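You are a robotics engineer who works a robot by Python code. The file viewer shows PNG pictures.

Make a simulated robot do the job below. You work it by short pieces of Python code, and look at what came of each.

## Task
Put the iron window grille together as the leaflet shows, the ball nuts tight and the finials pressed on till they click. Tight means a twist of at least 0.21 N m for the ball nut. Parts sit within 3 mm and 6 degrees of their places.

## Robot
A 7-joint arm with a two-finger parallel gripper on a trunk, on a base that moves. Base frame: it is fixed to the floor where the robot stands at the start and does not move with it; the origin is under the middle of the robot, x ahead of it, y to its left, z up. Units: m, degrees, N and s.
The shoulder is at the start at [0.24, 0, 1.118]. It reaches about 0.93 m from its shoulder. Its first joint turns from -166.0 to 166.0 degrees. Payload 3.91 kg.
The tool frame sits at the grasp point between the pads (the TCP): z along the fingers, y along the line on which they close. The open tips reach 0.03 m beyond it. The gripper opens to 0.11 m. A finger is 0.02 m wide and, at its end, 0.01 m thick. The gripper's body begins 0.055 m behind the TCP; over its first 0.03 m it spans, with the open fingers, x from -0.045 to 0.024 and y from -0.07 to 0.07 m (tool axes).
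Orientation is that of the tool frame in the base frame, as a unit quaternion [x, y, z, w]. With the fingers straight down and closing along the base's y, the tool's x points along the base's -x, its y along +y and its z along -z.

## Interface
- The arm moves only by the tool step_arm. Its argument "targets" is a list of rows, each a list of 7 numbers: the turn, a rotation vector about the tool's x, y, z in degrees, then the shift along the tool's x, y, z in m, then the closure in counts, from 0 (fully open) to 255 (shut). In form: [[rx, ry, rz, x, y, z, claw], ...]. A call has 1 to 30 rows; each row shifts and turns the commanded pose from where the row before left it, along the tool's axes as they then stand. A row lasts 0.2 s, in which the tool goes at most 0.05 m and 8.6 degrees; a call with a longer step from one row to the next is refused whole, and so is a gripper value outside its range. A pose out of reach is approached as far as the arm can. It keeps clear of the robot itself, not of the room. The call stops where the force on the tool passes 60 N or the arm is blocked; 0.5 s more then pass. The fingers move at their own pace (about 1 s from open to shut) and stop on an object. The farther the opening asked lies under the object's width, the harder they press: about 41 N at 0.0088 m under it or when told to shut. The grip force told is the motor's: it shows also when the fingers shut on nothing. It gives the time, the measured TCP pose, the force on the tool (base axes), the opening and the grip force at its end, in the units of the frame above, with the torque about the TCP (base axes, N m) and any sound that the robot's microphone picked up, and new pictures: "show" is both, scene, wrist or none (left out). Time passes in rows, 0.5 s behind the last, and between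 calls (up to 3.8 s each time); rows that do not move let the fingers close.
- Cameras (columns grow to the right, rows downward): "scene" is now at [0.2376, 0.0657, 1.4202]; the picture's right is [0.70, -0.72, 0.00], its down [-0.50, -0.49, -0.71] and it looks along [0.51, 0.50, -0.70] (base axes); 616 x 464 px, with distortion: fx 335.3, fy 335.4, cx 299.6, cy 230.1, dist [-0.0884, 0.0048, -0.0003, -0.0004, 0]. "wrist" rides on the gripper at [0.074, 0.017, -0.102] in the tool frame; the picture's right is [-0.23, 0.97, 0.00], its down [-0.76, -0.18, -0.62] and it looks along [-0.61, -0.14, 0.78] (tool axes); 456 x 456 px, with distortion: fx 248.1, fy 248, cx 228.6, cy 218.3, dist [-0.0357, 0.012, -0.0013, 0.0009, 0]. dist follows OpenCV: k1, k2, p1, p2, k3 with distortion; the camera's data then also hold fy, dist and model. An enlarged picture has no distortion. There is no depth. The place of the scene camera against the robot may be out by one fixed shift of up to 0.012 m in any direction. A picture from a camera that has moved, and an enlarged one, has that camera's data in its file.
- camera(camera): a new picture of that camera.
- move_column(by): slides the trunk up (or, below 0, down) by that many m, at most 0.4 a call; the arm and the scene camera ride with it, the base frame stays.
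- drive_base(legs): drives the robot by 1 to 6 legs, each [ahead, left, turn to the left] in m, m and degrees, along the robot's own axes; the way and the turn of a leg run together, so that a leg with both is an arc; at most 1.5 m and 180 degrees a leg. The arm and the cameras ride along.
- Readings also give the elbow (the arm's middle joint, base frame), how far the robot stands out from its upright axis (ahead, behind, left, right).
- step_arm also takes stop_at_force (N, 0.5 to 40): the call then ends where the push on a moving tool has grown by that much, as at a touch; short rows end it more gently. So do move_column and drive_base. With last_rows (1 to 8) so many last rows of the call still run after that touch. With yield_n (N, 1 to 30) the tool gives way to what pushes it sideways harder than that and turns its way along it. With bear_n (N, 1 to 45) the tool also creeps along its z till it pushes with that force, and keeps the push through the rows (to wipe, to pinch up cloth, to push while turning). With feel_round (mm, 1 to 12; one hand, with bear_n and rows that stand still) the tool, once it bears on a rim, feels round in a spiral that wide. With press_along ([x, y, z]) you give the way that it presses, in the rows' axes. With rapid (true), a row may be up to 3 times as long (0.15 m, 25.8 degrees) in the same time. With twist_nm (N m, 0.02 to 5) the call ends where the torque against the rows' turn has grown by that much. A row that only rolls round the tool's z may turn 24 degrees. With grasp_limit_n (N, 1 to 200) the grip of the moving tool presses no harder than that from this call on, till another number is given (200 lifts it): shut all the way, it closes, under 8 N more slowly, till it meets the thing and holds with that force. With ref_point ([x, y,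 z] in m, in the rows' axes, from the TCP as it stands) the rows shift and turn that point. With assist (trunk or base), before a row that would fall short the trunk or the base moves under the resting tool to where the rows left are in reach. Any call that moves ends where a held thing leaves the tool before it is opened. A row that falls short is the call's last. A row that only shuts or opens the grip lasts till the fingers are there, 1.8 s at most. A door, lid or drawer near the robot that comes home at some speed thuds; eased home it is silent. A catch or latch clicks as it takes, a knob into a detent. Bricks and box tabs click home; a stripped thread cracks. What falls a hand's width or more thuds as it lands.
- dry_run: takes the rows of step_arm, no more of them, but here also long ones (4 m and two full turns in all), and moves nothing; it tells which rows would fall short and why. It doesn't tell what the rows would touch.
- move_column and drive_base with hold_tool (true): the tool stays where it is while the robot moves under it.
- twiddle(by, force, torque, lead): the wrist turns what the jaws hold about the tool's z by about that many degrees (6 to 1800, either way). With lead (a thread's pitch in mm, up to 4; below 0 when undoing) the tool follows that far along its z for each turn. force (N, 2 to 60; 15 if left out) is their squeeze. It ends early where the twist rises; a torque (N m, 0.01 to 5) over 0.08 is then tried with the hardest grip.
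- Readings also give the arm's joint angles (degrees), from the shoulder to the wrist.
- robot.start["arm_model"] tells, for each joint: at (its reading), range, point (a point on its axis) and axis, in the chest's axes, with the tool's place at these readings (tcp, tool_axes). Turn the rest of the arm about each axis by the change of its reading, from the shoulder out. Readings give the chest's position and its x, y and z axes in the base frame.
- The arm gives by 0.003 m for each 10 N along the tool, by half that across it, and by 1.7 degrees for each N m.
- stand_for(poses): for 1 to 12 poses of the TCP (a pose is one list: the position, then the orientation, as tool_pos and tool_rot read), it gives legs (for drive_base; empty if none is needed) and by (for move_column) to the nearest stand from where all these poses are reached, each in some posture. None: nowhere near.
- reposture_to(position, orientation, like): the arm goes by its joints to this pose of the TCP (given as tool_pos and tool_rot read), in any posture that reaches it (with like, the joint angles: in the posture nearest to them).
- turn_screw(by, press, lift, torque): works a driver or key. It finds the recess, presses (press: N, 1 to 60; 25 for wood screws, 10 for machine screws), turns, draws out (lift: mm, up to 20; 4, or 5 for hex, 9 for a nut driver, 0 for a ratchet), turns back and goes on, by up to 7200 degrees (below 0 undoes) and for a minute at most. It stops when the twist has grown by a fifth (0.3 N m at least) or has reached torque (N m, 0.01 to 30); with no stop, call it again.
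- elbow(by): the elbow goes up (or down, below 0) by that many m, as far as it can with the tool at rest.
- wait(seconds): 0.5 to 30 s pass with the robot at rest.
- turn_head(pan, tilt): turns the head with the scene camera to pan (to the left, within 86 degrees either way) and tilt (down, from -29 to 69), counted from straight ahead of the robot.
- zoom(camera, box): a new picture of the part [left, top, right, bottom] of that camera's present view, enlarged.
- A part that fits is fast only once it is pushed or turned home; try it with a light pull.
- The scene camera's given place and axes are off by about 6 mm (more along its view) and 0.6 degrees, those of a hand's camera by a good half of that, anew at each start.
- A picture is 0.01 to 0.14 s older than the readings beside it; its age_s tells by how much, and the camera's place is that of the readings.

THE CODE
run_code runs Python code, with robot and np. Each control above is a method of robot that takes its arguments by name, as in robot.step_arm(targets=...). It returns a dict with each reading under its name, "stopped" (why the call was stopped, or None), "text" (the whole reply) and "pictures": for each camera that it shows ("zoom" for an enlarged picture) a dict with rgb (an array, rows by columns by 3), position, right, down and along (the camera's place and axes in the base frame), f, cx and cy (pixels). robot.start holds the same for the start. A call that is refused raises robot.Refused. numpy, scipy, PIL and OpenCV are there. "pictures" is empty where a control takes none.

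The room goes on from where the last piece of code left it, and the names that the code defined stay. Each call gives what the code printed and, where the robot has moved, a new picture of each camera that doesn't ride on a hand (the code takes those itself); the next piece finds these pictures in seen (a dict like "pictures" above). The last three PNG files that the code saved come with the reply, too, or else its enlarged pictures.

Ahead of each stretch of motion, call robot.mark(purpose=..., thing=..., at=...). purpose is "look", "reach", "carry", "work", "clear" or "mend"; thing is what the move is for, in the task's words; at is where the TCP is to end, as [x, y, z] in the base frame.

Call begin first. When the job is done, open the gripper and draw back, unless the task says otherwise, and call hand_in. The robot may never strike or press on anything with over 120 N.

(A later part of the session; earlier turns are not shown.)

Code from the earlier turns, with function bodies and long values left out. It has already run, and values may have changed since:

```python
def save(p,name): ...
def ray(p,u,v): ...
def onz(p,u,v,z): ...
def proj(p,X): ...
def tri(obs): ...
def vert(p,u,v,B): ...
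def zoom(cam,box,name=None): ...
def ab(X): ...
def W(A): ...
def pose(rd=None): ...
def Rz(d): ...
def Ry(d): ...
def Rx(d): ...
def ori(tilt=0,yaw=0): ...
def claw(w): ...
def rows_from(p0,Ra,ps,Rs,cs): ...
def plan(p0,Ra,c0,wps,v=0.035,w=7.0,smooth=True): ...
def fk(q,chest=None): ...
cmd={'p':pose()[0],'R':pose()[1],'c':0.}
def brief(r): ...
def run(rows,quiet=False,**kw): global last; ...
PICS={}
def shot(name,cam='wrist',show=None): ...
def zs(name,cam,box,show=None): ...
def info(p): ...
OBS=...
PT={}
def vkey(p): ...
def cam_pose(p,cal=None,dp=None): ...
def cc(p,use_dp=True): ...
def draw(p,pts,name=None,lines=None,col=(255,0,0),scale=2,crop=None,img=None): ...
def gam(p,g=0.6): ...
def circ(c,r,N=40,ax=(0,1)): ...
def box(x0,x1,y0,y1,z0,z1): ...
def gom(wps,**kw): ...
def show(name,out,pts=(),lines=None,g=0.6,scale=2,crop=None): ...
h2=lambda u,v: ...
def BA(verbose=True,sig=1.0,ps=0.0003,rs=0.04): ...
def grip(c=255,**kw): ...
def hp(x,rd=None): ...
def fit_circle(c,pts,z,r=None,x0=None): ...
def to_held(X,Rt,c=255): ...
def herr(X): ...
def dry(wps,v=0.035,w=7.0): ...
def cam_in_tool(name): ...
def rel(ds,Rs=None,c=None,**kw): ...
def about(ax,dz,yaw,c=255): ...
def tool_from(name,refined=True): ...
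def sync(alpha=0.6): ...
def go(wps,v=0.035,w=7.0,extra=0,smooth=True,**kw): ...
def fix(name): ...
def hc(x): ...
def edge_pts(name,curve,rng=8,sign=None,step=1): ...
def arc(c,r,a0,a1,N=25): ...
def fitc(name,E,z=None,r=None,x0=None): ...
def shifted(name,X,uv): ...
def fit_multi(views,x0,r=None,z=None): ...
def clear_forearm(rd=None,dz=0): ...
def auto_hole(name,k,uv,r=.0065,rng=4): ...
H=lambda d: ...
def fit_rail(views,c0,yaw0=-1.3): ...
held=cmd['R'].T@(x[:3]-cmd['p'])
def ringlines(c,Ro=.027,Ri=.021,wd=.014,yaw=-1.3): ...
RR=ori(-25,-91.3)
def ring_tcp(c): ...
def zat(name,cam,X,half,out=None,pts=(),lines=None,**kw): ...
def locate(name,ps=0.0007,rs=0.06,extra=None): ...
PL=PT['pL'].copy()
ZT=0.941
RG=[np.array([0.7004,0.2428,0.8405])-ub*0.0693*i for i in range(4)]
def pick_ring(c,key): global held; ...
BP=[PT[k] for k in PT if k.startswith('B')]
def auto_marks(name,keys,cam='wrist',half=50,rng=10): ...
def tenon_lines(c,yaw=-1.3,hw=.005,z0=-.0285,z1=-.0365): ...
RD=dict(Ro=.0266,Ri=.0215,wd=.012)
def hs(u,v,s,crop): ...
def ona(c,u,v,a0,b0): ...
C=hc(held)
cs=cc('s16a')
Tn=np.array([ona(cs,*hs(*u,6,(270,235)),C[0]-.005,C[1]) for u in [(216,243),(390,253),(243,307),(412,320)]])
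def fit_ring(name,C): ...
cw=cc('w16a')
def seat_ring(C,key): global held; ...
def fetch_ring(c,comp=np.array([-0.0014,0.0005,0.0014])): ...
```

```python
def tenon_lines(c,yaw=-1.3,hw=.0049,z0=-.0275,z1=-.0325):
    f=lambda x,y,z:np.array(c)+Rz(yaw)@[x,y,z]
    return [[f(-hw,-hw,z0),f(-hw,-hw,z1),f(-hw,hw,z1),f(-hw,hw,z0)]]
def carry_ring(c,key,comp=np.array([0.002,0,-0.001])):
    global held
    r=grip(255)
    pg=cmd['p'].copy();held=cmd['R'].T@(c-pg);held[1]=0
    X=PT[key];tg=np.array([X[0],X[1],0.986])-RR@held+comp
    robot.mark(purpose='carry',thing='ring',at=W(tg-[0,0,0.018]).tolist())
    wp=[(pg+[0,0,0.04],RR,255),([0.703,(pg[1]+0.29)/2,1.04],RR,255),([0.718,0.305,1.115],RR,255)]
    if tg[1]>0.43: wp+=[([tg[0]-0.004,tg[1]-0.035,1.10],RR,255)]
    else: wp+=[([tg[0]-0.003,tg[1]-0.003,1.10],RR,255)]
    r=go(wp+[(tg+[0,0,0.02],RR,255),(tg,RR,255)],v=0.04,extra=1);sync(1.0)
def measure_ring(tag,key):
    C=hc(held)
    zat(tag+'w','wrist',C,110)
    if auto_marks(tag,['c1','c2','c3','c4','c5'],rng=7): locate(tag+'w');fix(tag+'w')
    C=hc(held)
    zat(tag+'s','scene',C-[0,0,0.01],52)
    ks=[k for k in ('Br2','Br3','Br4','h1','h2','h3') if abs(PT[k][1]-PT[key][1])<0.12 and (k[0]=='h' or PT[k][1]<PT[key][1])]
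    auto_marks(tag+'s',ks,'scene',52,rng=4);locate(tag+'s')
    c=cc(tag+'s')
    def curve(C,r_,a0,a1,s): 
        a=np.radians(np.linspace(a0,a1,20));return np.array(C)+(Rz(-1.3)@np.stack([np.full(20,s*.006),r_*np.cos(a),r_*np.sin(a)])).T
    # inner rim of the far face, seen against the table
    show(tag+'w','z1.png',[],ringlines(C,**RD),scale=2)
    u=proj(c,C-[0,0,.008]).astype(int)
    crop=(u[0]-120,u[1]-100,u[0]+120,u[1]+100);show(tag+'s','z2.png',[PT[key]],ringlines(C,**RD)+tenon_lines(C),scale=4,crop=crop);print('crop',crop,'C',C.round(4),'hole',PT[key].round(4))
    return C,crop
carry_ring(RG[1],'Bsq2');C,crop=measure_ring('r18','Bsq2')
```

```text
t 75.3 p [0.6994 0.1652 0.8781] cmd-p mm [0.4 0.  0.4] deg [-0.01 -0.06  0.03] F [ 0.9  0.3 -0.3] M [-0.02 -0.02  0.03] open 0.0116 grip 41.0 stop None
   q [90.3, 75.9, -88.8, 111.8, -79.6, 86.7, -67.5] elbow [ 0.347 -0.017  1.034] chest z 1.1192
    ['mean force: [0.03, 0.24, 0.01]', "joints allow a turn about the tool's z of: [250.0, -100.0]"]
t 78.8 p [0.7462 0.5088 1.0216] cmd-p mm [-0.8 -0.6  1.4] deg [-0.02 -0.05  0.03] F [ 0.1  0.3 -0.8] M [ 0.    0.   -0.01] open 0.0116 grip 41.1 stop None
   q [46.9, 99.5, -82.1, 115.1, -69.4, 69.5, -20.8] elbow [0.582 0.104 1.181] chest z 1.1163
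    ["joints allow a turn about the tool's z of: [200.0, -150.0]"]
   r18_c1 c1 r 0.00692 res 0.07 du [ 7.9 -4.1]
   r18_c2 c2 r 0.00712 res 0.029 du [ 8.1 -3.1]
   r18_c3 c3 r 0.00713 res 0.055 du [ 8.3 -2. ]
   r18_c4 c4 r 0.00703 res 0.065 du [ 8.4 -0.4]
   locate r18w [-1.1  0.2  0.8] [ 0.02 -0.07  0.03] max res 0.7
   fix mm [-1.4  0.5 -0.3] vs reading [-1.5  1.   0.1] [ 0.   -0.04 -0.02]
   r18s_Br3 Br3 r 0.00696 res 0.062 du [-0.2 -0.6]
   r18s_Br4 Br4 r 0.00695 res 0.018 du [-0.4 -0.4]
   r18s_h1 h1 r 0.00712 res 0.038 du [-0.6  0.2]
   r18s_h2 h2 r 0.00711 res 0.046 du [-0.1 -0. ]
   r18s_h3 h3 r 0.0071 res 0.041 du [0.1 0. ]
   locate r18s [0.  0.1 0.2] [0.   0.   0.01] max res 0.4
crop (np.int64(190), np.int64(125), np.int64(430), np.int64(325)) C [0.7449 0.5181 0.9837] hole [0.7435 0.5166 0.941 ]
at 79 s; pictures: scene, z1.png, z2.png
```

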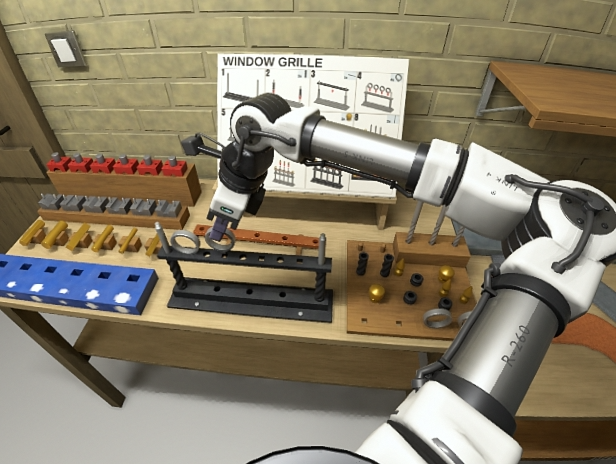

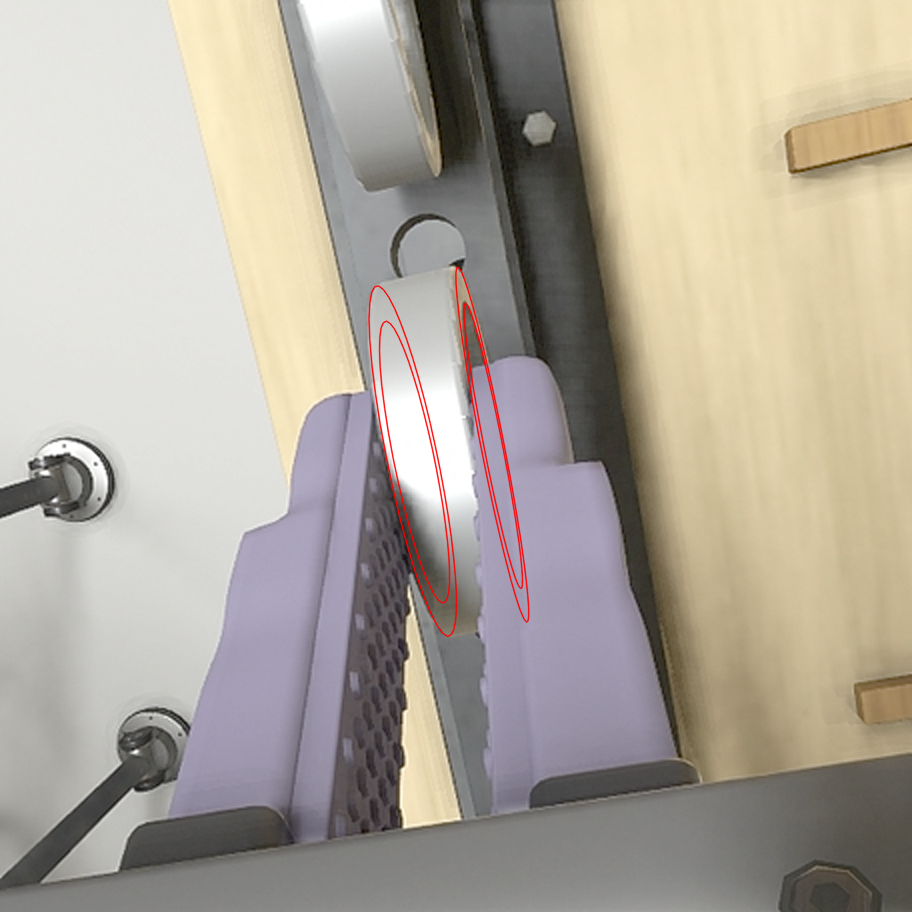

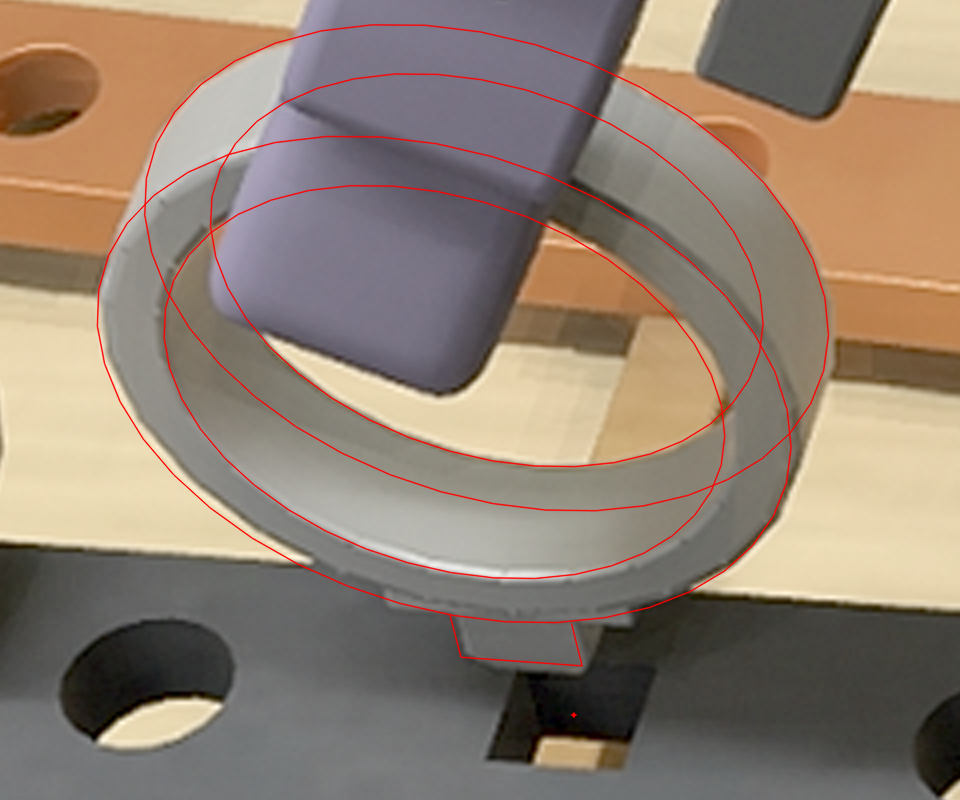

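```python
def seat_ring(C,key):
    global held
    held=cmd['R'].T@(np.array(C)-cmd['p']);d=PT[key]-C;d[2]=0;print('corr',(d*1000).round(1))
    dz=0.9650-C[2]
    r=rel([d+[0,0,0.979-C[2]],d+[0,0,dz]],v=0.0035,stop_at_force=5);print('   ring centre',hp(held).round(4),hc(held).round(4))
    zat('s17a','scene',hc(held)-[0,0,0.01],52,'z3.png',[],None,scale=1)
    return hp(held)[2]<0.9705
if seat_ring(C+[-0.0001,-0.0002,0],'Bsq2'):
    fetch_ring(RG[2]+[0.0005,0,0],comp=np.array([-0.001,0.001,0.0]))
```

```text
corr [-1.3 -1.3  0. ]
t 80.8 p [0.7438 0.508  1.0069] cmd-p mm [-0.4  0.5 -0. ] deg [-0.02 -0.13  0.01] F [ 0.4 -0.1  1.6] M [0.01 0.02 0.  ] open 0.0116 grip 41.0 stop stopped in row 6: the force on the tool changed by as much as was asked; the commanded pose now lies on the row's line, as far along as the tool got
   q [47.3, 98.5, -83.7, 116.1, -71.0, 68.3, -20.7] elbow [0.583 0.096 1.175] chest z 1.1163
    ["joints allow a turn about the tool's z of: [200.0, -150.0]", "stopped in row 6: the force on the tool changed by as much as was asked; the commanded pose now lies on the row's line, as far along as the tool got"]
   ring centre [0.7438 0.5161 0.9689] [0.7435 0.5166 0.9689]
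t 81.6 p [0.7438 0.508  1.0068] cmd-p mm [-0.4  0.5  0.1] deg [-0.02 -0.13  0.01] F [-0.3  0.1  0. ] M [ 0.01 -0.04 -0.01] open 0.0303 grip 0.0 stop None
   q [47.3, 98.5, -83.7, 116.1, -71.0, 68.3, -20.7] elbow [0.583 0.096 1.175] chest z 1.1163
    ['mean force: [0.25, 0.12, 0.06]', "joints allow a turn about the tool's z of: [200.0, -150.0]"]
t 85.4 p [0.6975 0.0989 0.875 ] cmd-p mm [-0.8 -0.4  2. ] deg [-0.09  0.04  0.05] F [0.3 0.1 0.1] M [0.01 0.02 0.01] open 0.0303 grip 0.1 stop None
   q [92.5, 77.1, -88.0, 103.5, -77.6, 89.6, -77.5] elbow [ 0.335 -0.02   1.038] chest z 1.1166
    ["joints allow a turn about the tool's z of: [270.0, -90.0]"]
   off grasp mm [ 0.4 -0.7  1.9]
at 85 s; pictures: scene, z3.png, z1.png
```

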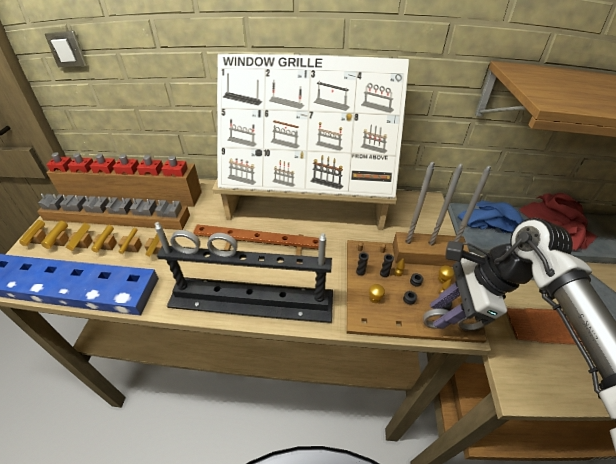

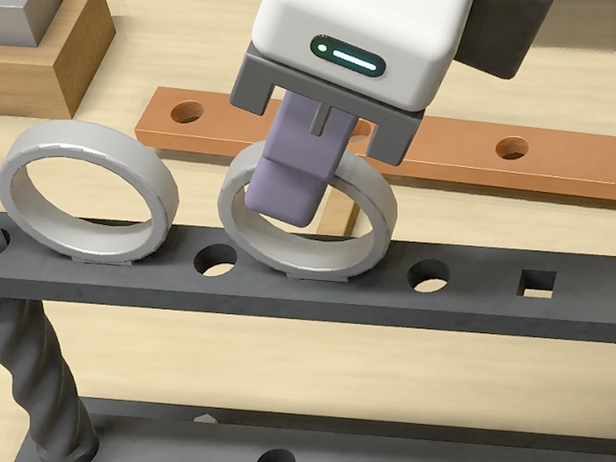

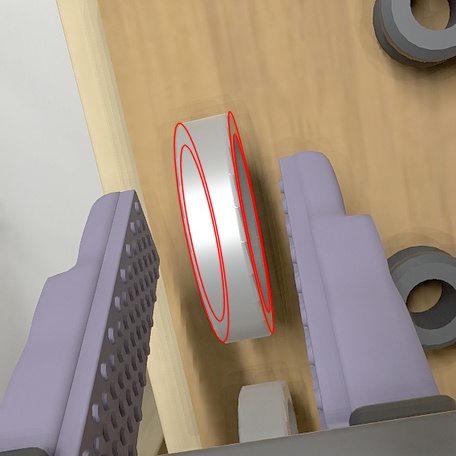

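```python
carry_ring(RG[2]+[0.0005,0,0],'Bsq3',comp=np.array([0.001,-0.0005,-0.0005]));C,crop=measure_ring('r19','Bsq3')
```

```text
t 86.4 p [0.6974 0.099  0.8753] cmd-p mm [-0.1 -0.8 -0.2] deg [0.1  0.07 0.04] F [-0.4  0.7  0.4] M [-0.02 -0.03 -0.01] open 0.0113 grip 40.7 stop None
   q [92.5, 77.1, -88.0, 103.5, -77.6, 89.6, -77.4] elbow [ 0.335 -0.02   1.038] chest z 1.1166
    ['mean force: [0.16, 0.01, -0.14]', "joints allow a turn about the tool's z of: [270.0, -90.0]"]
t 89.8 p [0.741  0.4392 1.0229] cmd-p mm [ 1.7  0.9 -2.8] deg [-0.18 -0.02  0.03] F [-0.5 -0.  -1.9] M [-0.04  0.   -0.01] open 0.0113 grip 41.3 stop None
   q [56.9, 97.7, -80.8, 117.6, -67.3, 72.1, -28.3] elbow [0.537 0.049 1.175] chest z 1.1198
    ["joints allow a turn about the tool's z of: [210.0, -150.0]"]
   r19_c2 c2 r 0.00711 res 0.021 du [ 1.4 -0.3]
   r19_c3 c3 r 0.00712 res 0.046 du [1.2 0. ]
   r19_c4 c4 r 0.00709 res 0.053 du [0.7 0.2]
   r19_c5 c5 r 0.00706 res 0.096 du [ 0.1 -0.5]
   locate r19w [-0.2  0.  -0. ] [-0.02  0.   -0.03] max res 0.5
   fix mm [-0.2  0.9 -0.6] vs reading [-0.3  1.9 -1.2] [-0.02 -0.04  0.01]
   r19s_Br4 Br4 r 0.00694 res 0.054 du [-0.4 -0.3]
   r19s_h1 h1 r 0.00711 res 0.043 du [-0.5 -0.2]
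   r19s_h2 h2 r 0.0071 res 0.052 du [-0.1 -0.1]
   r19s_h3 h3 r 0.00712 res 0.047 du [ 0.1 -0.2]
   locate r19s [0.  0.1 0.1] [-0.  0.  0.] max res 0.4
crop (np.int64(188), np.int64(124), np.int64(428), np.int64(324)) C [0.7409 0.4472 0.987 ] hole [0.7418 0.4465 0.941 ]
at 90 s; pictures: scene, z1.png, z2.png
```

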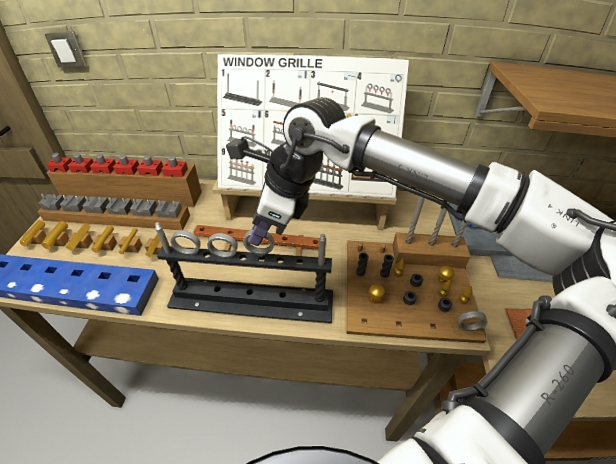

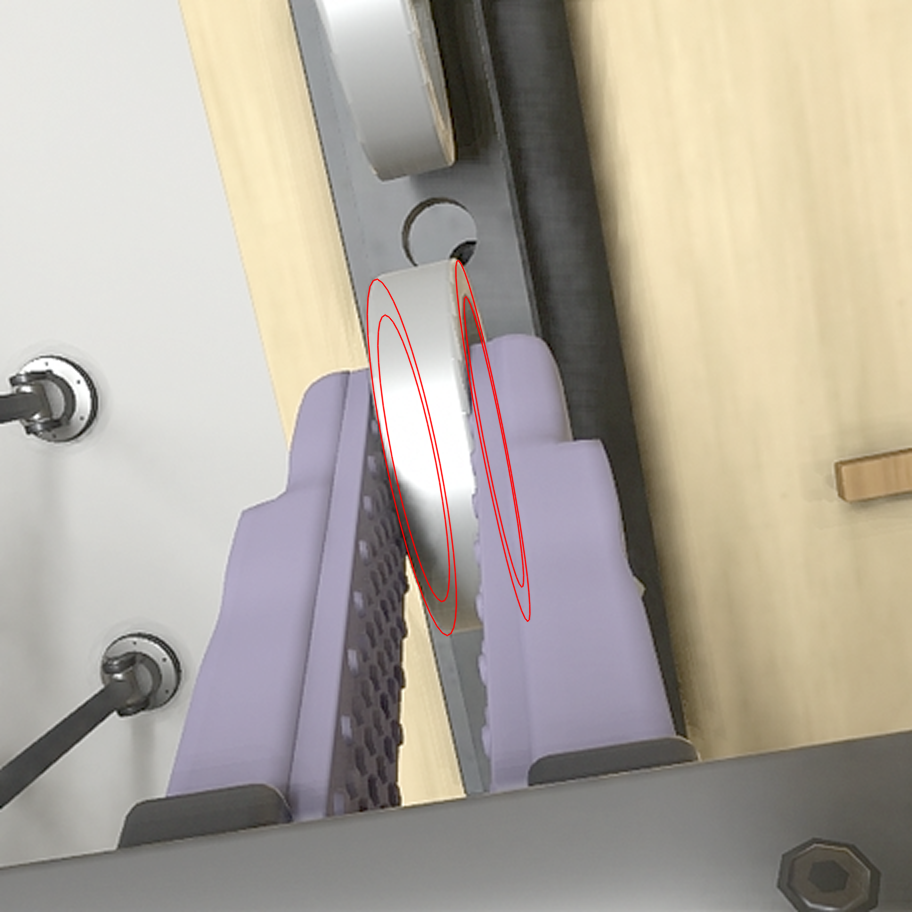

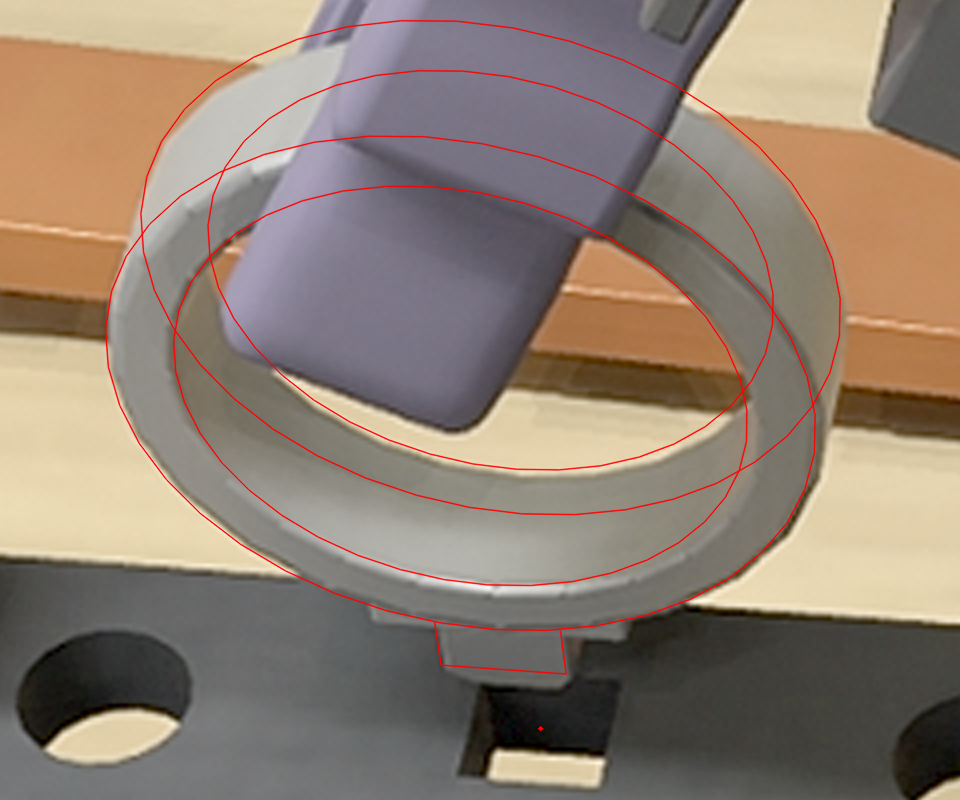

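```python
if seat_ring(C+[0,-0.0003,-0.0008],'Bsq3'):
    fetch_ring(RG[3]+[0.0005,0,0],comp=np.array([-0.001,0.000,0.001]))
```

```text
corr [ 0.9 -0.3  0. ]
t 91.9 p [0.743  0.4391 1.0044] cmd-p mm [-1.4  1.7 -0. ] deg [0.01 0.07 0.03] F [-0.8  0.6  1. ] M [0.04 0.02 0.05] open 0.0113 grip 41.9 stop stopped in row 7: the force on the tool changed by as much as was asked; the commanded pose now lies on the row's line, as far along as the tool got
   q [57.1, 96.6, -82.8, 118.2, -69.1, 70.9, -28.6] elbow [0.541 0.055 1.162] chest z 1.1198
    ["joints allow a turn about the tool's z of: [210.0, -150.0]", "stopped in row 7: the force on the tool changed by as much as was asked; the commanded pose now lies on the row's line, as far along as the tool got"]
   ring centre [0.7433 0.4448 0.969 ] [0.7418 0.4465 0.9689]
t 92.6 p [0.743  0.439  1.0043] cmd-p mm [-1.4  1.8  0.1] deg [-0.02 -0.08 -0.  ] F [0.1 1.1 0.4] M [ 0.01 -0.    0.01] open 0.0304 grip 0.1 stop None
   q [57.1, 96.5, -82.8, 118.2, -69.1, 70.9, -28.6] elbow [0.541 0.055 1.162] chest z 1.1198
    ['mean force: [-0.2, 0.3, -0.33]', "joints allow a turn about the tool's z of: [210.0, -150.0]"]
t 96.7 p [0.6945 0.0268 0.8801] cmd-p mm [ 0.7  1.4 -2.1] deg [ 0.3  -0.12  0.11] F [-0.3 -0.4 -1.2] M [ 0.01 -0.   -0.01] open 0.0304 grip 0.1 stop None
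   q [92.6, 77.8, -86.4, 92.8, -77.3, 93.6, -87.6] elbow [ 0.337 -0.02   1.05 ] chest z 1.1225
    ["joints allow a turn about the tool's z of: [280.0, -80.0]"]
   off grasp mm [ 1.6  1.  -3.2]
at 97 s; pictures: scene, z3.png, z1.png
```

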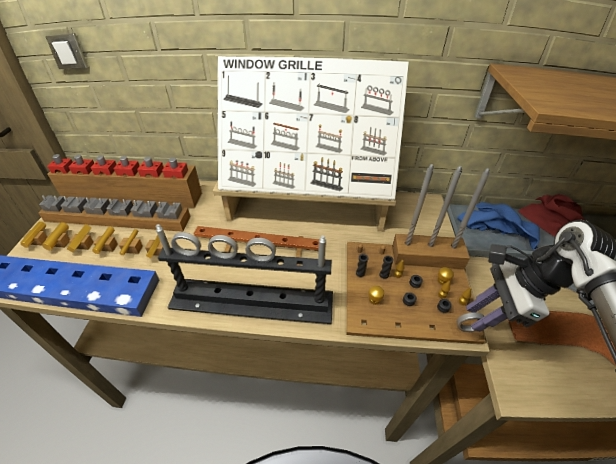

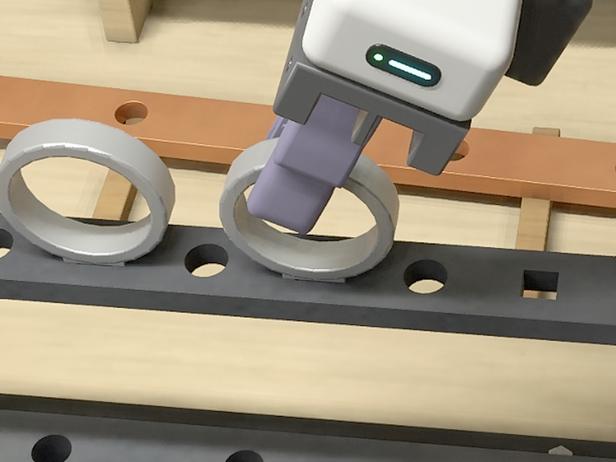

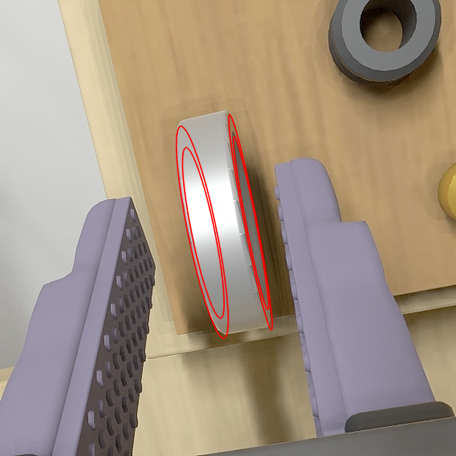

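```python
def close_at(p,R=None,**kw):
    R=cmd['R'] if R is None else R
    rows=rows_from(cmd['p'],cmd['R'],[p],[R],[cmd['c']])+[[0,0,0,0,0,0,255.]]
    r=run(rows,**kw);cmd.update(p=np.array(p,float),R=R,c=255.);brief(r);return r
c4=RG[3]+[0.0005,0.0005,0]
close_at(ring_tcp(c4),RR)
pg=cmd['p'].copy();held=cmd['R'].T@(c4-pg);held[1]=0
X=PT['Bsq4'];tg=np.array([X[0],X[1],0.986])-RR@held+[0.001,0.0005,-0.001]
robot.mark(purpose='carry',thing='ring',at=W(tg-[0,0,0.018]).tolist())
r=go([(pg+[0,0,0.04],RR,255),([0.703,0.15,1.04],RR,255),([0.722,0.30,1.115],RR,255),(tg+[-0.003,0.002,0.075],RR,255),(tg+[0,0.001,0.025],RR,255),(tg,RR,255)],v=0.04,extra=1);sync(1.0)
C,crop=measure_ring('r20','Bsq4')
```

```text
t 97.6 p [0.6957 0.0283 0.8775] cmd-p mm [ 0.5  0.4 -0.5] deg [-0.32 -0.29  0.21] F [-0.7 -0.4 -0.1] M [-0.02  0.02 -0.03] open 0.0117 grip 41.3 stop None
   q [92.4, 77.4, -86.6, 92.4, -77.2, 93.5, -87.8] elbow [ 0.337 -0.018  1.047] chest z 1.1225
    ["joints allow a turn about the tool's z of: [280.0, -80.0]"]
t 101.0 p [0.7416 0.3694 1.0203] cmd-p mm [-0.7 -0.2  1.2] deg [0.   0.11 0.06] F [-0.5 -0.6 -1. ] M [0.01 0.03 0.02] open 0.0117 grip 41.2 stop None
   q [65.8, 94.0, -79.8, 117.5, -66.9, 76.9, -36.9] elbow [0.494 0.019 1.154] chest z 1.1247
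    ["joints allow a turn about the tool's z of: [230.0, -140.0]"]
   r20_c3 c3 r 0.00698 res 0.076 du [ 7.5 -5.5]
   r20_c4 c4 r 0.007 res 0.072 du [ 7.9 -3.9]
   r20_c5 c5 r 0.00687 res 0.119 du [ 7.3 -2.4]
   locate r20w [-0.9  0.3  0.9] [-0.02 -0.06  0.01] max res 0.6
   fix mm [-0.9  0.2 -0.1] vs reading [-0.7  0.8  0.5] [0.03 0.03 0.08]
   r20s_h2 h2 r 0.00711 res 0.032 du [-0.3 -0.4]
   r20s_h3 h3 r 0.00712 res 0.043 du [ 0.  -0.4]
   locate r20s [0.  0.1 0. ] [-0.01  0.   -0.  ] max res 0.2
crop (np.int64(187), np.int64(125), np.int64(427), np.int64(325)) C [0.7411 0.377  0.9843] hole [0.74   0.3755 0.941 ]
at 101 s; pictures: scene, z1.png, z2.png
```

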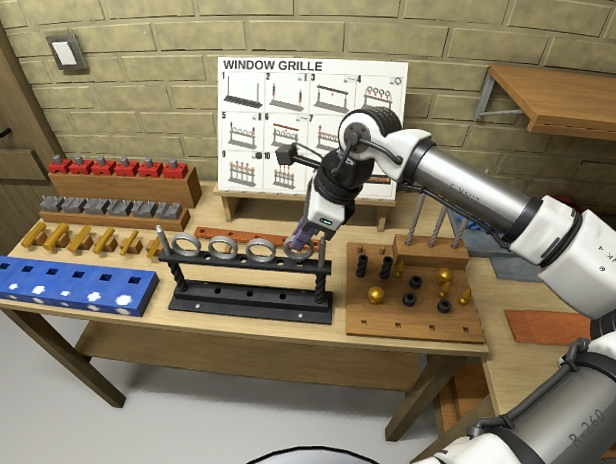

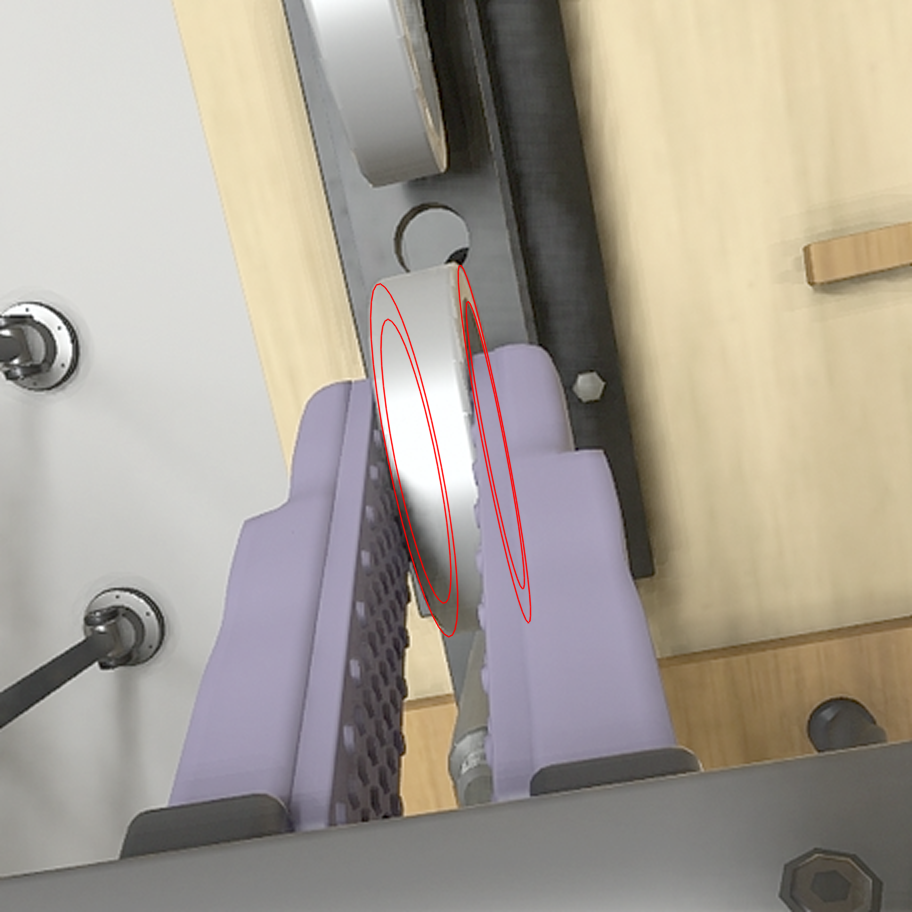

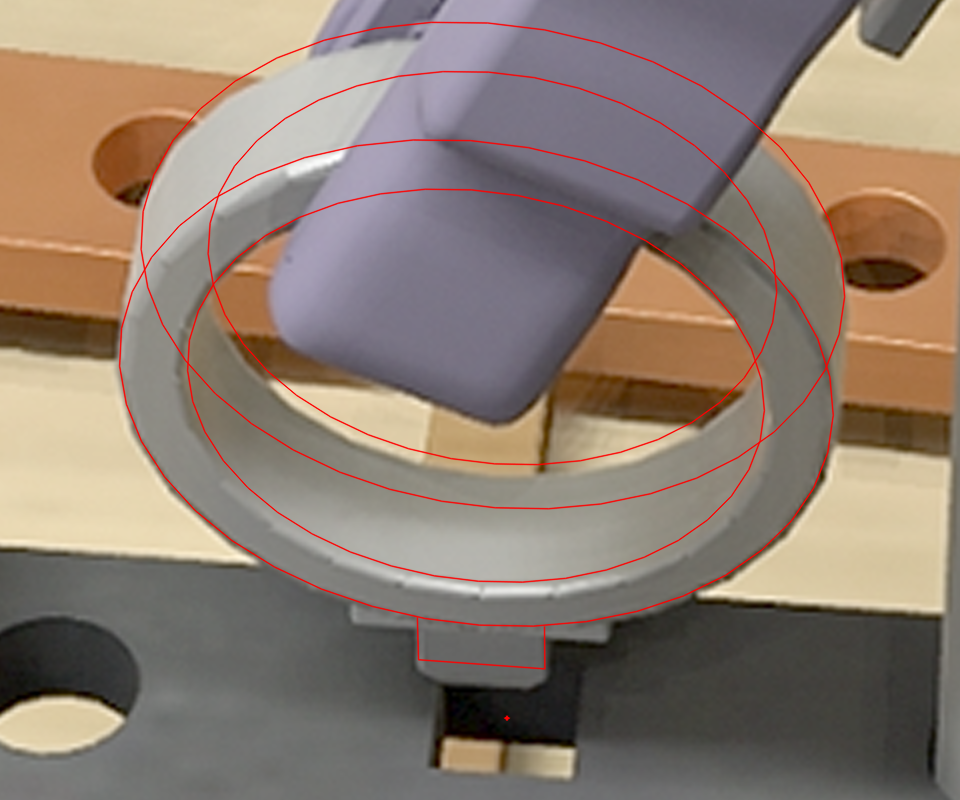

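```python
ok=seat_ring(C+[-0.0003,0,-0.001],'Bsq4')
RSs=ori(10,-91.3);ZS=RSs[:,2]
def sl_tcp(top): return np.array(top)+[0,0,-0.010]-0.016*ZS
if ok:
    robot.mark(purpose='clear',thing='ring',at=W(cmd['p']+[0,0,0.06]).tolist())
    c_=claw(0.036);r=grip(claw(0.030));p=cmd['p'].copy();g=sl_tcp(PT['short1'])+[-0.001,0,0.001]
    robot.mark(purpose='reach',thing='short sleeve',at=W(g).tolist())
    r=go([(p+[0,0,0.035],RR,c_),([0.755,0.355,1.066],ori(-20,-91.3),c_),([0.805,0.285,1.04],ori(-2,-91.3),c_),(g+[0,0,0.05],RSs,c_),(g,RSs,c_)],v=0.035);sync(1.0);clear_forearm()
    print('   off grasp mm',((sl_tcp(PT['short1'])-cmd['p'])*1000).round(1))
    zat('w21','wrist',PT['short1'],90,'z1.png',[PT['short1'],PT['short2']],[circ(PT['short1'],.0105),circ(PT['short1']-[0,0,.056],.0105)],scale=2)
```

```text
corr [-0.8 -1.4  0. ]
t 103.0 p [0.7404 0.3678 1.0052] cmd-p mm [-0.3  0.9  0. ] deg [-0.1   0.02  0.19] F [ 0.7 -0.8  0.7] M [ 0.06 -0.03 -0.01] open 0.0117 grip 41.2 stop stopped in row 6: the force on the tool changed by as much as was asked; the commanded pose now lies on the row's line, as far along as the tool got
   q [66.3, 92.9, -81.4, 118.1, -68.4, 75.9, -37.3] elbow [0.494 0.02  1.148] chest z 1.1246
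    ["joints allow a turn about the tool's z of: [230.0, -140.0]", "stopped in row 6: the force on the tool changed by as much as was asked; the commanded pose now lies on the row's line, as far along as the tool got"]
   ring centre [0.7403 0.3747 0.9677] [0.74   0.3755 0.9677]
t 103.8 p [0.7404 0.3678 1.0051] cmd-p mm [-0.3  0.9  0.1] deg [-0.1   0.02  0.19] F [0.4 0.5 0.2] M [ 0.02  0.   -0.01] open 0.0302 grip 0.1 stop None
   q [66.3, 92.9, -81.4, 118.1, -68.4, 75.9, -37.3] elbow [0.494 0.02  1.148] chest z 1.1247
    ['mean force: [0.17, 0.1, -0.11]', "joints allow a turn about the tool's z of: [230.0, -140.0]"]
t 106.2 p [0.8233 0.2466 0.8777] cmd-p mm [ 1.4  1.2 -2. ] deg [ 0.14 -0.15  0.38] F [ 0.8 -0.2  0.7] M [ 0.02 -0.02  0.  ] open 0.0356 grip 0.1 stop None
   q [54.5, 98.5, -102.6, 100.6, -90.8, 83.6, -42.8] elbow [0.552 0.062 1.165] chest z 1.1148
    ["joints allow a turn about the tool's z of: [210.0, -120.0]"]
   forearm axis to pR 0.119   forearm axis to pL 0.359   forearm axis to bar1 0.158
   off grasp mm [ 1.3  1.3 -3.1]
at 106 s; pictures: scene, z3.png, z1.png
```

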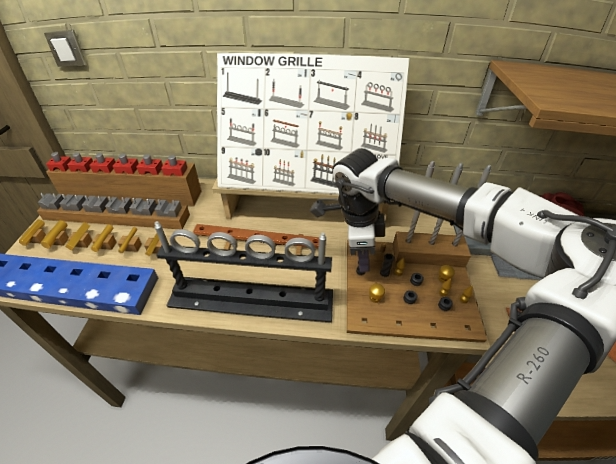

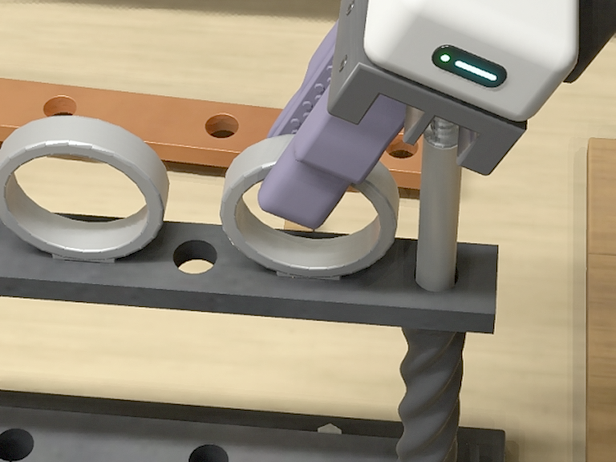

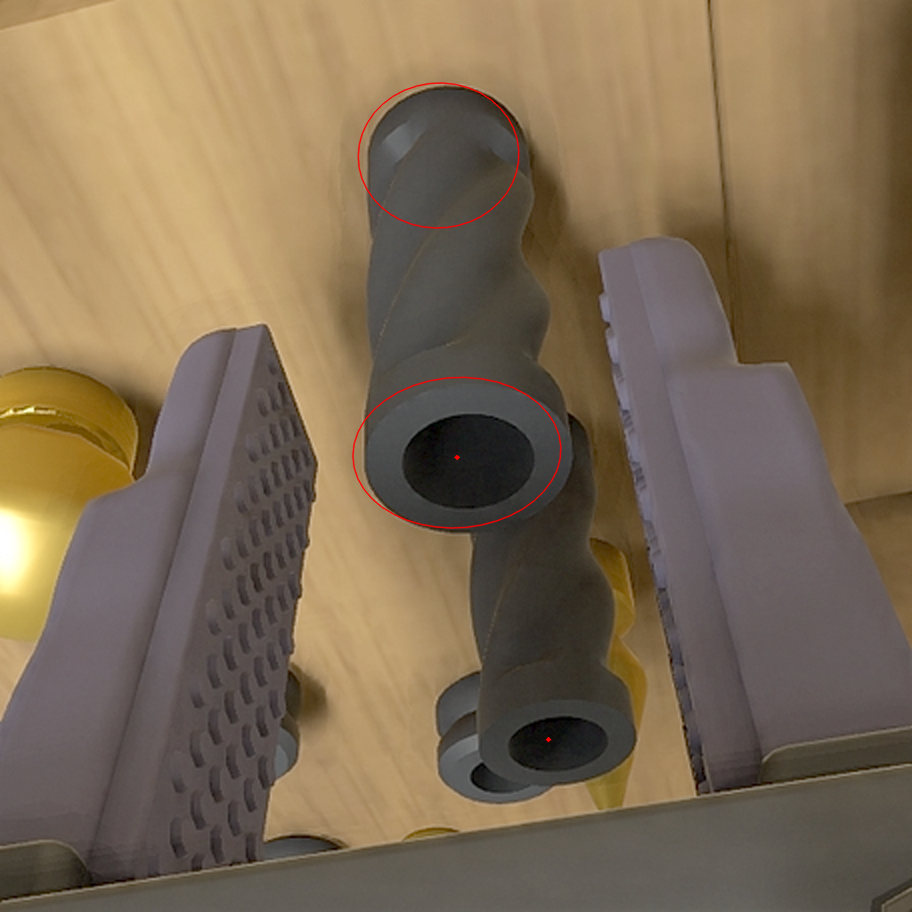

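```python
OBS['w21']=H(dict(short1=(468,462.5),short2=(557.5,744.5)));locate('w21');fix('w21')
LS=0.056
def carry_sleeve(top,X,wps,comp):
    global held
    close_at(sl_tcp(top),RSs)
    pg=cmd['p'].copy();held=cmd['R'].T@(np.array(top)-[0,0,LS]-pg);held[1]=0
    tg=X+[0,0,0.009]-RSs@held+comp
    robot.mark(purpose='carry',thing='short sleeve',at=W(tg-[0,0,0.082]).tolist())
    r=go([(pg+[0,0,0.045],RSs,255)]+[(w_,RSs,255) for w_ in wps(tg)]+[(tg,RSs,255)],v=0.04,extra=1);sync(1.0);clear_forearm()
def look_foot(tag,X,key,rad=.0105):
    F=hc(held)
    zat(tag+'w','wrist',(F+X)/2,55)
    auto_marks(tag,['c1','c2','c3','c4','c5'],rng=7)
    if any(vkey(PICS[i])==vkey(PICS[tag+'w']) for i in OBS): locate(tag+'w');fix(tag+'w')
    F=hc(held);L=[circ(F,rad),circ(X-[0,0,.0107],.006),circ(X,.003)]
    show(tag+'w','z1.png',[X,F],L)
    zat(tag+'s','scene',X,52);auto_marks(tag+'s',['h1','h2','h3'],'scene',52,rng=4);locate(tag+'s')
    u=proj(cc(tag+'s'),X).astype(int);crop=(u[0]-100,u[1]-120,u[0]+100,u[1]+90)
    show(tag+'s','z2.png',[X,F],L,scale=4,crop=crop);print('F',F.round(4),'X',X.round(4),crop);return F
carry_sleeve(PT['short1'],PL,lambda tg:[[0.815,0.36,1.05],tg+[0.03,-0.09,0.025],tg+[0.003,-0.01,0.012]],np.array([0.001,0,0]))
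F=look_foot('r22',PL,'pL')
```

```text
locate w21 [-1.1 -0.6  0.2] [ 0.01 -0.02  0.  ] max res 0.4
   fix mm [ 0.   0.5 -0.5] vs reading [ 1.   0.4 -0.4] [ 0.01 -0.02  0.07]
t 107.1 p [0.8269 0.2474 0.8752] cmd-p mm [-1.3  0.4 -0.5] deg [-0.09 -0.08 -0.27] F [0.2 0.3 0.6] M [ 0.02 -0.02  0.01] open 0.02 grip 40.7 stop None
   q [54.3, 98.1, -102.8, 100.3, -90.9, 83.3, -43.4] elbow [0.553 0.065 1.158] chest z 1.1149
    ["joints allow a turn about the tool's z of: [210.0, -120.0]"]
t 110.6 p [0.7476 0.6289 1.0869] cmd-p mm [-1.5  1.5 -1.3] deg [-0.09 -0.08 -0.27] F [-0.5 -0.2 -0.5] M [ 0.01  0.02 -0.02] open 0.02 grip 41.3 stop None
   q [9.0, 115.6, -91.0, 87.3, -66.2, 100.0, -11.0] elbow [0.643 0.319 1.272] chest z 1.1149
    ["joints allow a turn about the tool's z of: [180.0, -160.0]"]
   forearm axis to pR 0.271   forearm axis to pL 0.27   forearm axis to bar1 0.369
   r22_c2 c2 r 0.00703 res 0.027 du [-2.6 -5.8]
   r22_c3 c3 r 0.00702 res 0.046 du [-2.1 -5. ]
   r22_c4 c4 r 0.00696 res 0.07 du [-2.2 -4. ]
   r22_c5 c5 r 0.00696 res 0.072 du [-1.7 -3.9]
   locate r22w [0.6 1.  0.2] [-0.05  0.02  0.04] max res 0.4
   fix mm [-0.4 -1.1 -0.3] vs reading [-1.3 -1.1 -1.3] [-0.01  0.   -0.02]
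   r22s_h1 h1 r 0.00711 res 0.044 du [-0.3  0.1]
   r22s_h2 h2 r 0.00708 res 0.036 du [ 0.  -0.3]
   r22s_h3 h3 r 0.0071 res 0.042 du [ 0.3 -0.1]
   locate r22s [-0.   0.   0.1] [-0.  0.  0.] max res 0.3
F [0.7462 0.6251 1.0239] X [0.7451 0.6275 1.0148] (np.int64(214), np.int64(111), np.int64(414), np.int64(321))
at 111 s; pictures: scene, z1.png, z2.png
```

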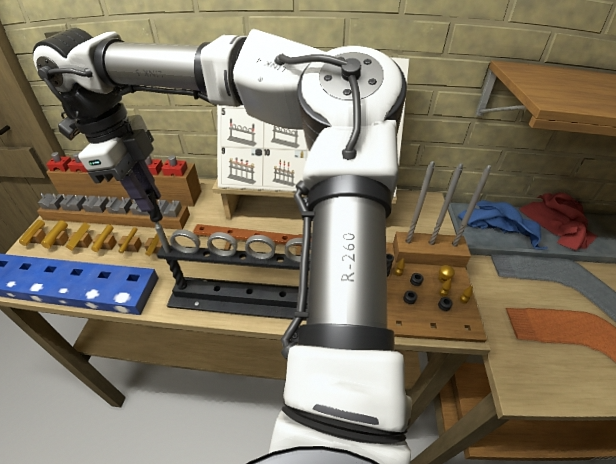

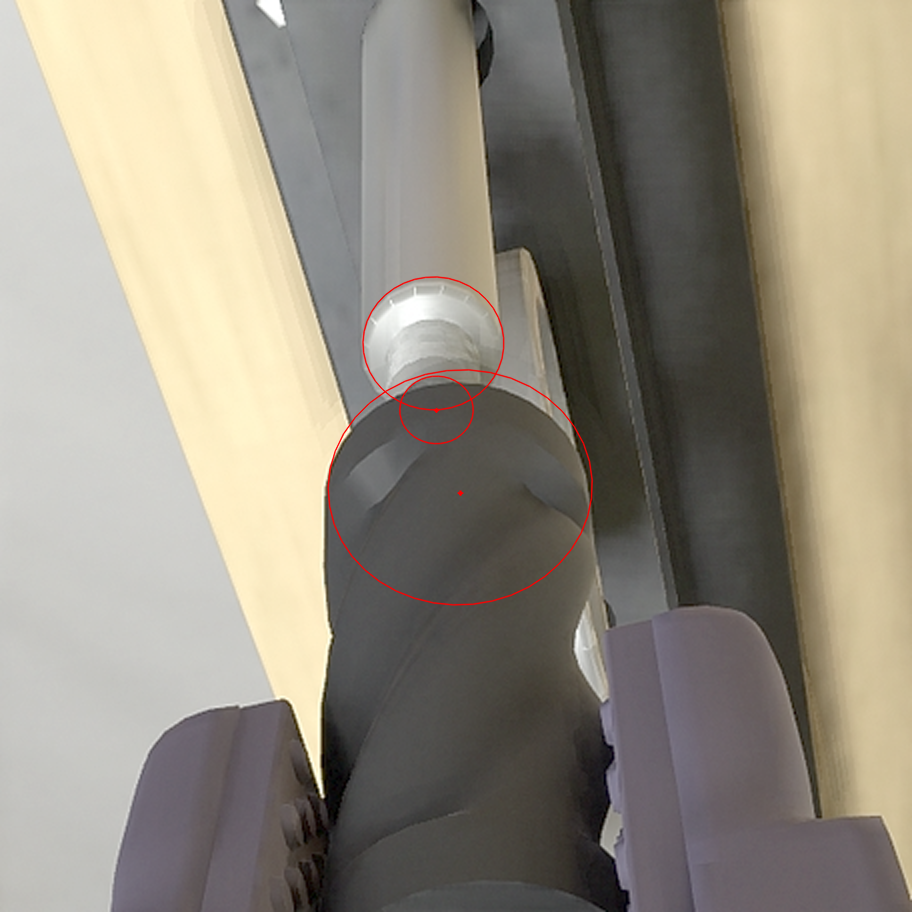

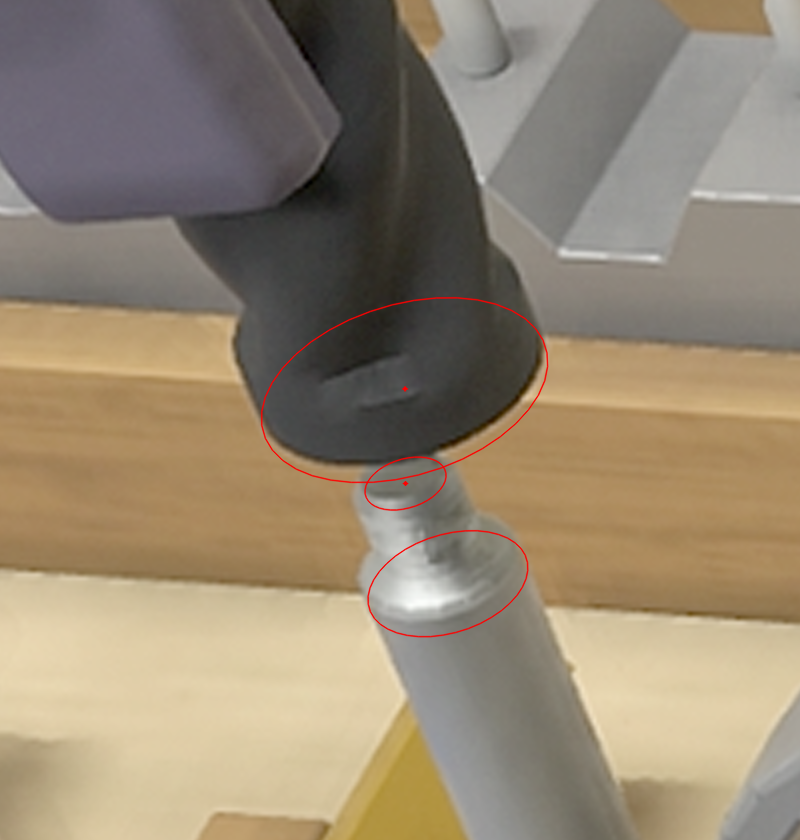

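```python
def fit_foot(tag,F,rad=.0105,aw=(10,170),asn=(135,295),sw=(0,0),ss=(0,0),rng=(6,4)):
    cw=cc(tag+'w');cs=cc(tag+'s');cw['cx']+=sw[0];cw['cy']+=sw[1];cs['cx']+=ss[0];cs['cy']+=ss[1];x=np.array(F,float)
    for it in range(2):
        Ew=edge_pts(tag+'w',arc(x[:3],rad,*aw),rng=rng[0]/(1+it));Es=edge_pts(tag+'s',arc(x[:3],rad,*asn),rng=rng[1]/(1+it))
        x,e=fit_multi([(cw,Ew),(cs,Es)],x[:3],r=rad)
    print('foot',x,e);return x[:3]
F2=fit_foot('r22',F+[0,0,.002],sw=(-1.5,0),ss=(-0.7,-0.7))
def slide(F2,X,zend):
    global held
    held=cmd['R'].T@(F2-cmd['p']);d=X-F2;d[2]=0;print('corr',(d*1000).round(1))
    r=rel([d+[0,0,X[2]+0.001-F2[2]],d+[0,0,X[2]-0.022-F2[2]]],v=0.005,stop_at_force=6);e=herr(X)
    if not r['stopped']:
        r=rel([[0,0,zend+0.007-hc(held)[2]]],v=0.016)
        r=rel([[0,0,-0.014]],v=0.004,stop_at_force=6);e=herr(X)
    return hp(held)[2]<zend+0.0025
ok=slide(F2,PL,ZT);print(ok)
zat('s17a','scene',hc(held)+[0,0,0.02],52,'z3.png',[],None,scale=1)
```

```text
foot [0.74607 0.62476 1.0252  0.01051] 0.058
corr [-1.   2.8  0. ]
t 112.5 p [0.7449 0.6317 1.0519] cmd-p mm [ 0.5 -1.2  1.3] deg [ 0.03  0.04 -0.02] F [-0.3 -0.4  0. ] M [-0.01 -0.01  0.03] open 0.02 grip 40.8 stop None
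   q [8.7, 113.3, -93.1, 89.4, -68.2, 97.2, -9.6] elbow [0.648 0.319 1.255] chest z 1.1149
    ["joints allow a turn about the tool's z of: [180.0, -160.0]"]
   held at [0.7446 0.6287 0.9915] err mm [ 0.4 -1.2 23.3]
t 113.5 p [0.7455 0.6315 1.0081] cmd-p mm [-0.2 -1.   0.3] deg [ 0.03  0.04 -0.02] F [ 0.3 -1.8 -0.2] M [-0.03 -0.    0.03] open 0.02 grip 41.1 stop None
   q [8.6, 110.2, -96.0, 91.6, -71.1, 93.7, -8.2] elbow [0.657 0.316 1.237] chest z 1.1149
    ["joints allow a turn about the tool's z of: [180.0, -160.0]"]
t 114.8 p [0.7449 0.6315 1.0021] cmd-p mm [ 0.4 -1.  -0. ] deg [ 0.03  0.04 -0.02] F [ 0.7 -0.   0.9] M [-0.01 -0.04  0.  ] open 0.02 grip 41.0 stop stopped in row 4: the force on the tool changed by as much as was asked; the commanded pose now lies on the row's line, as far along as the tool got
   q [8.6, 109.8, -96.4, 91.9, -71.6, 93.1, -7.9] elbow [0.657 0.319 1.235] chest z 1.1148
    ["joints allow a turn about the tool's z of: [180.0, -160.0]", "stopped in row 4: the force on the tool changed by as much as was asked; the commanded pose now lies on the row's line, as far along as the tool got"]
   held at [0.7447 0.6285 0.9417] err mm [ 0.4 -1.  73.1]
True
at 115 s; pictures: scene, z3.png
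```

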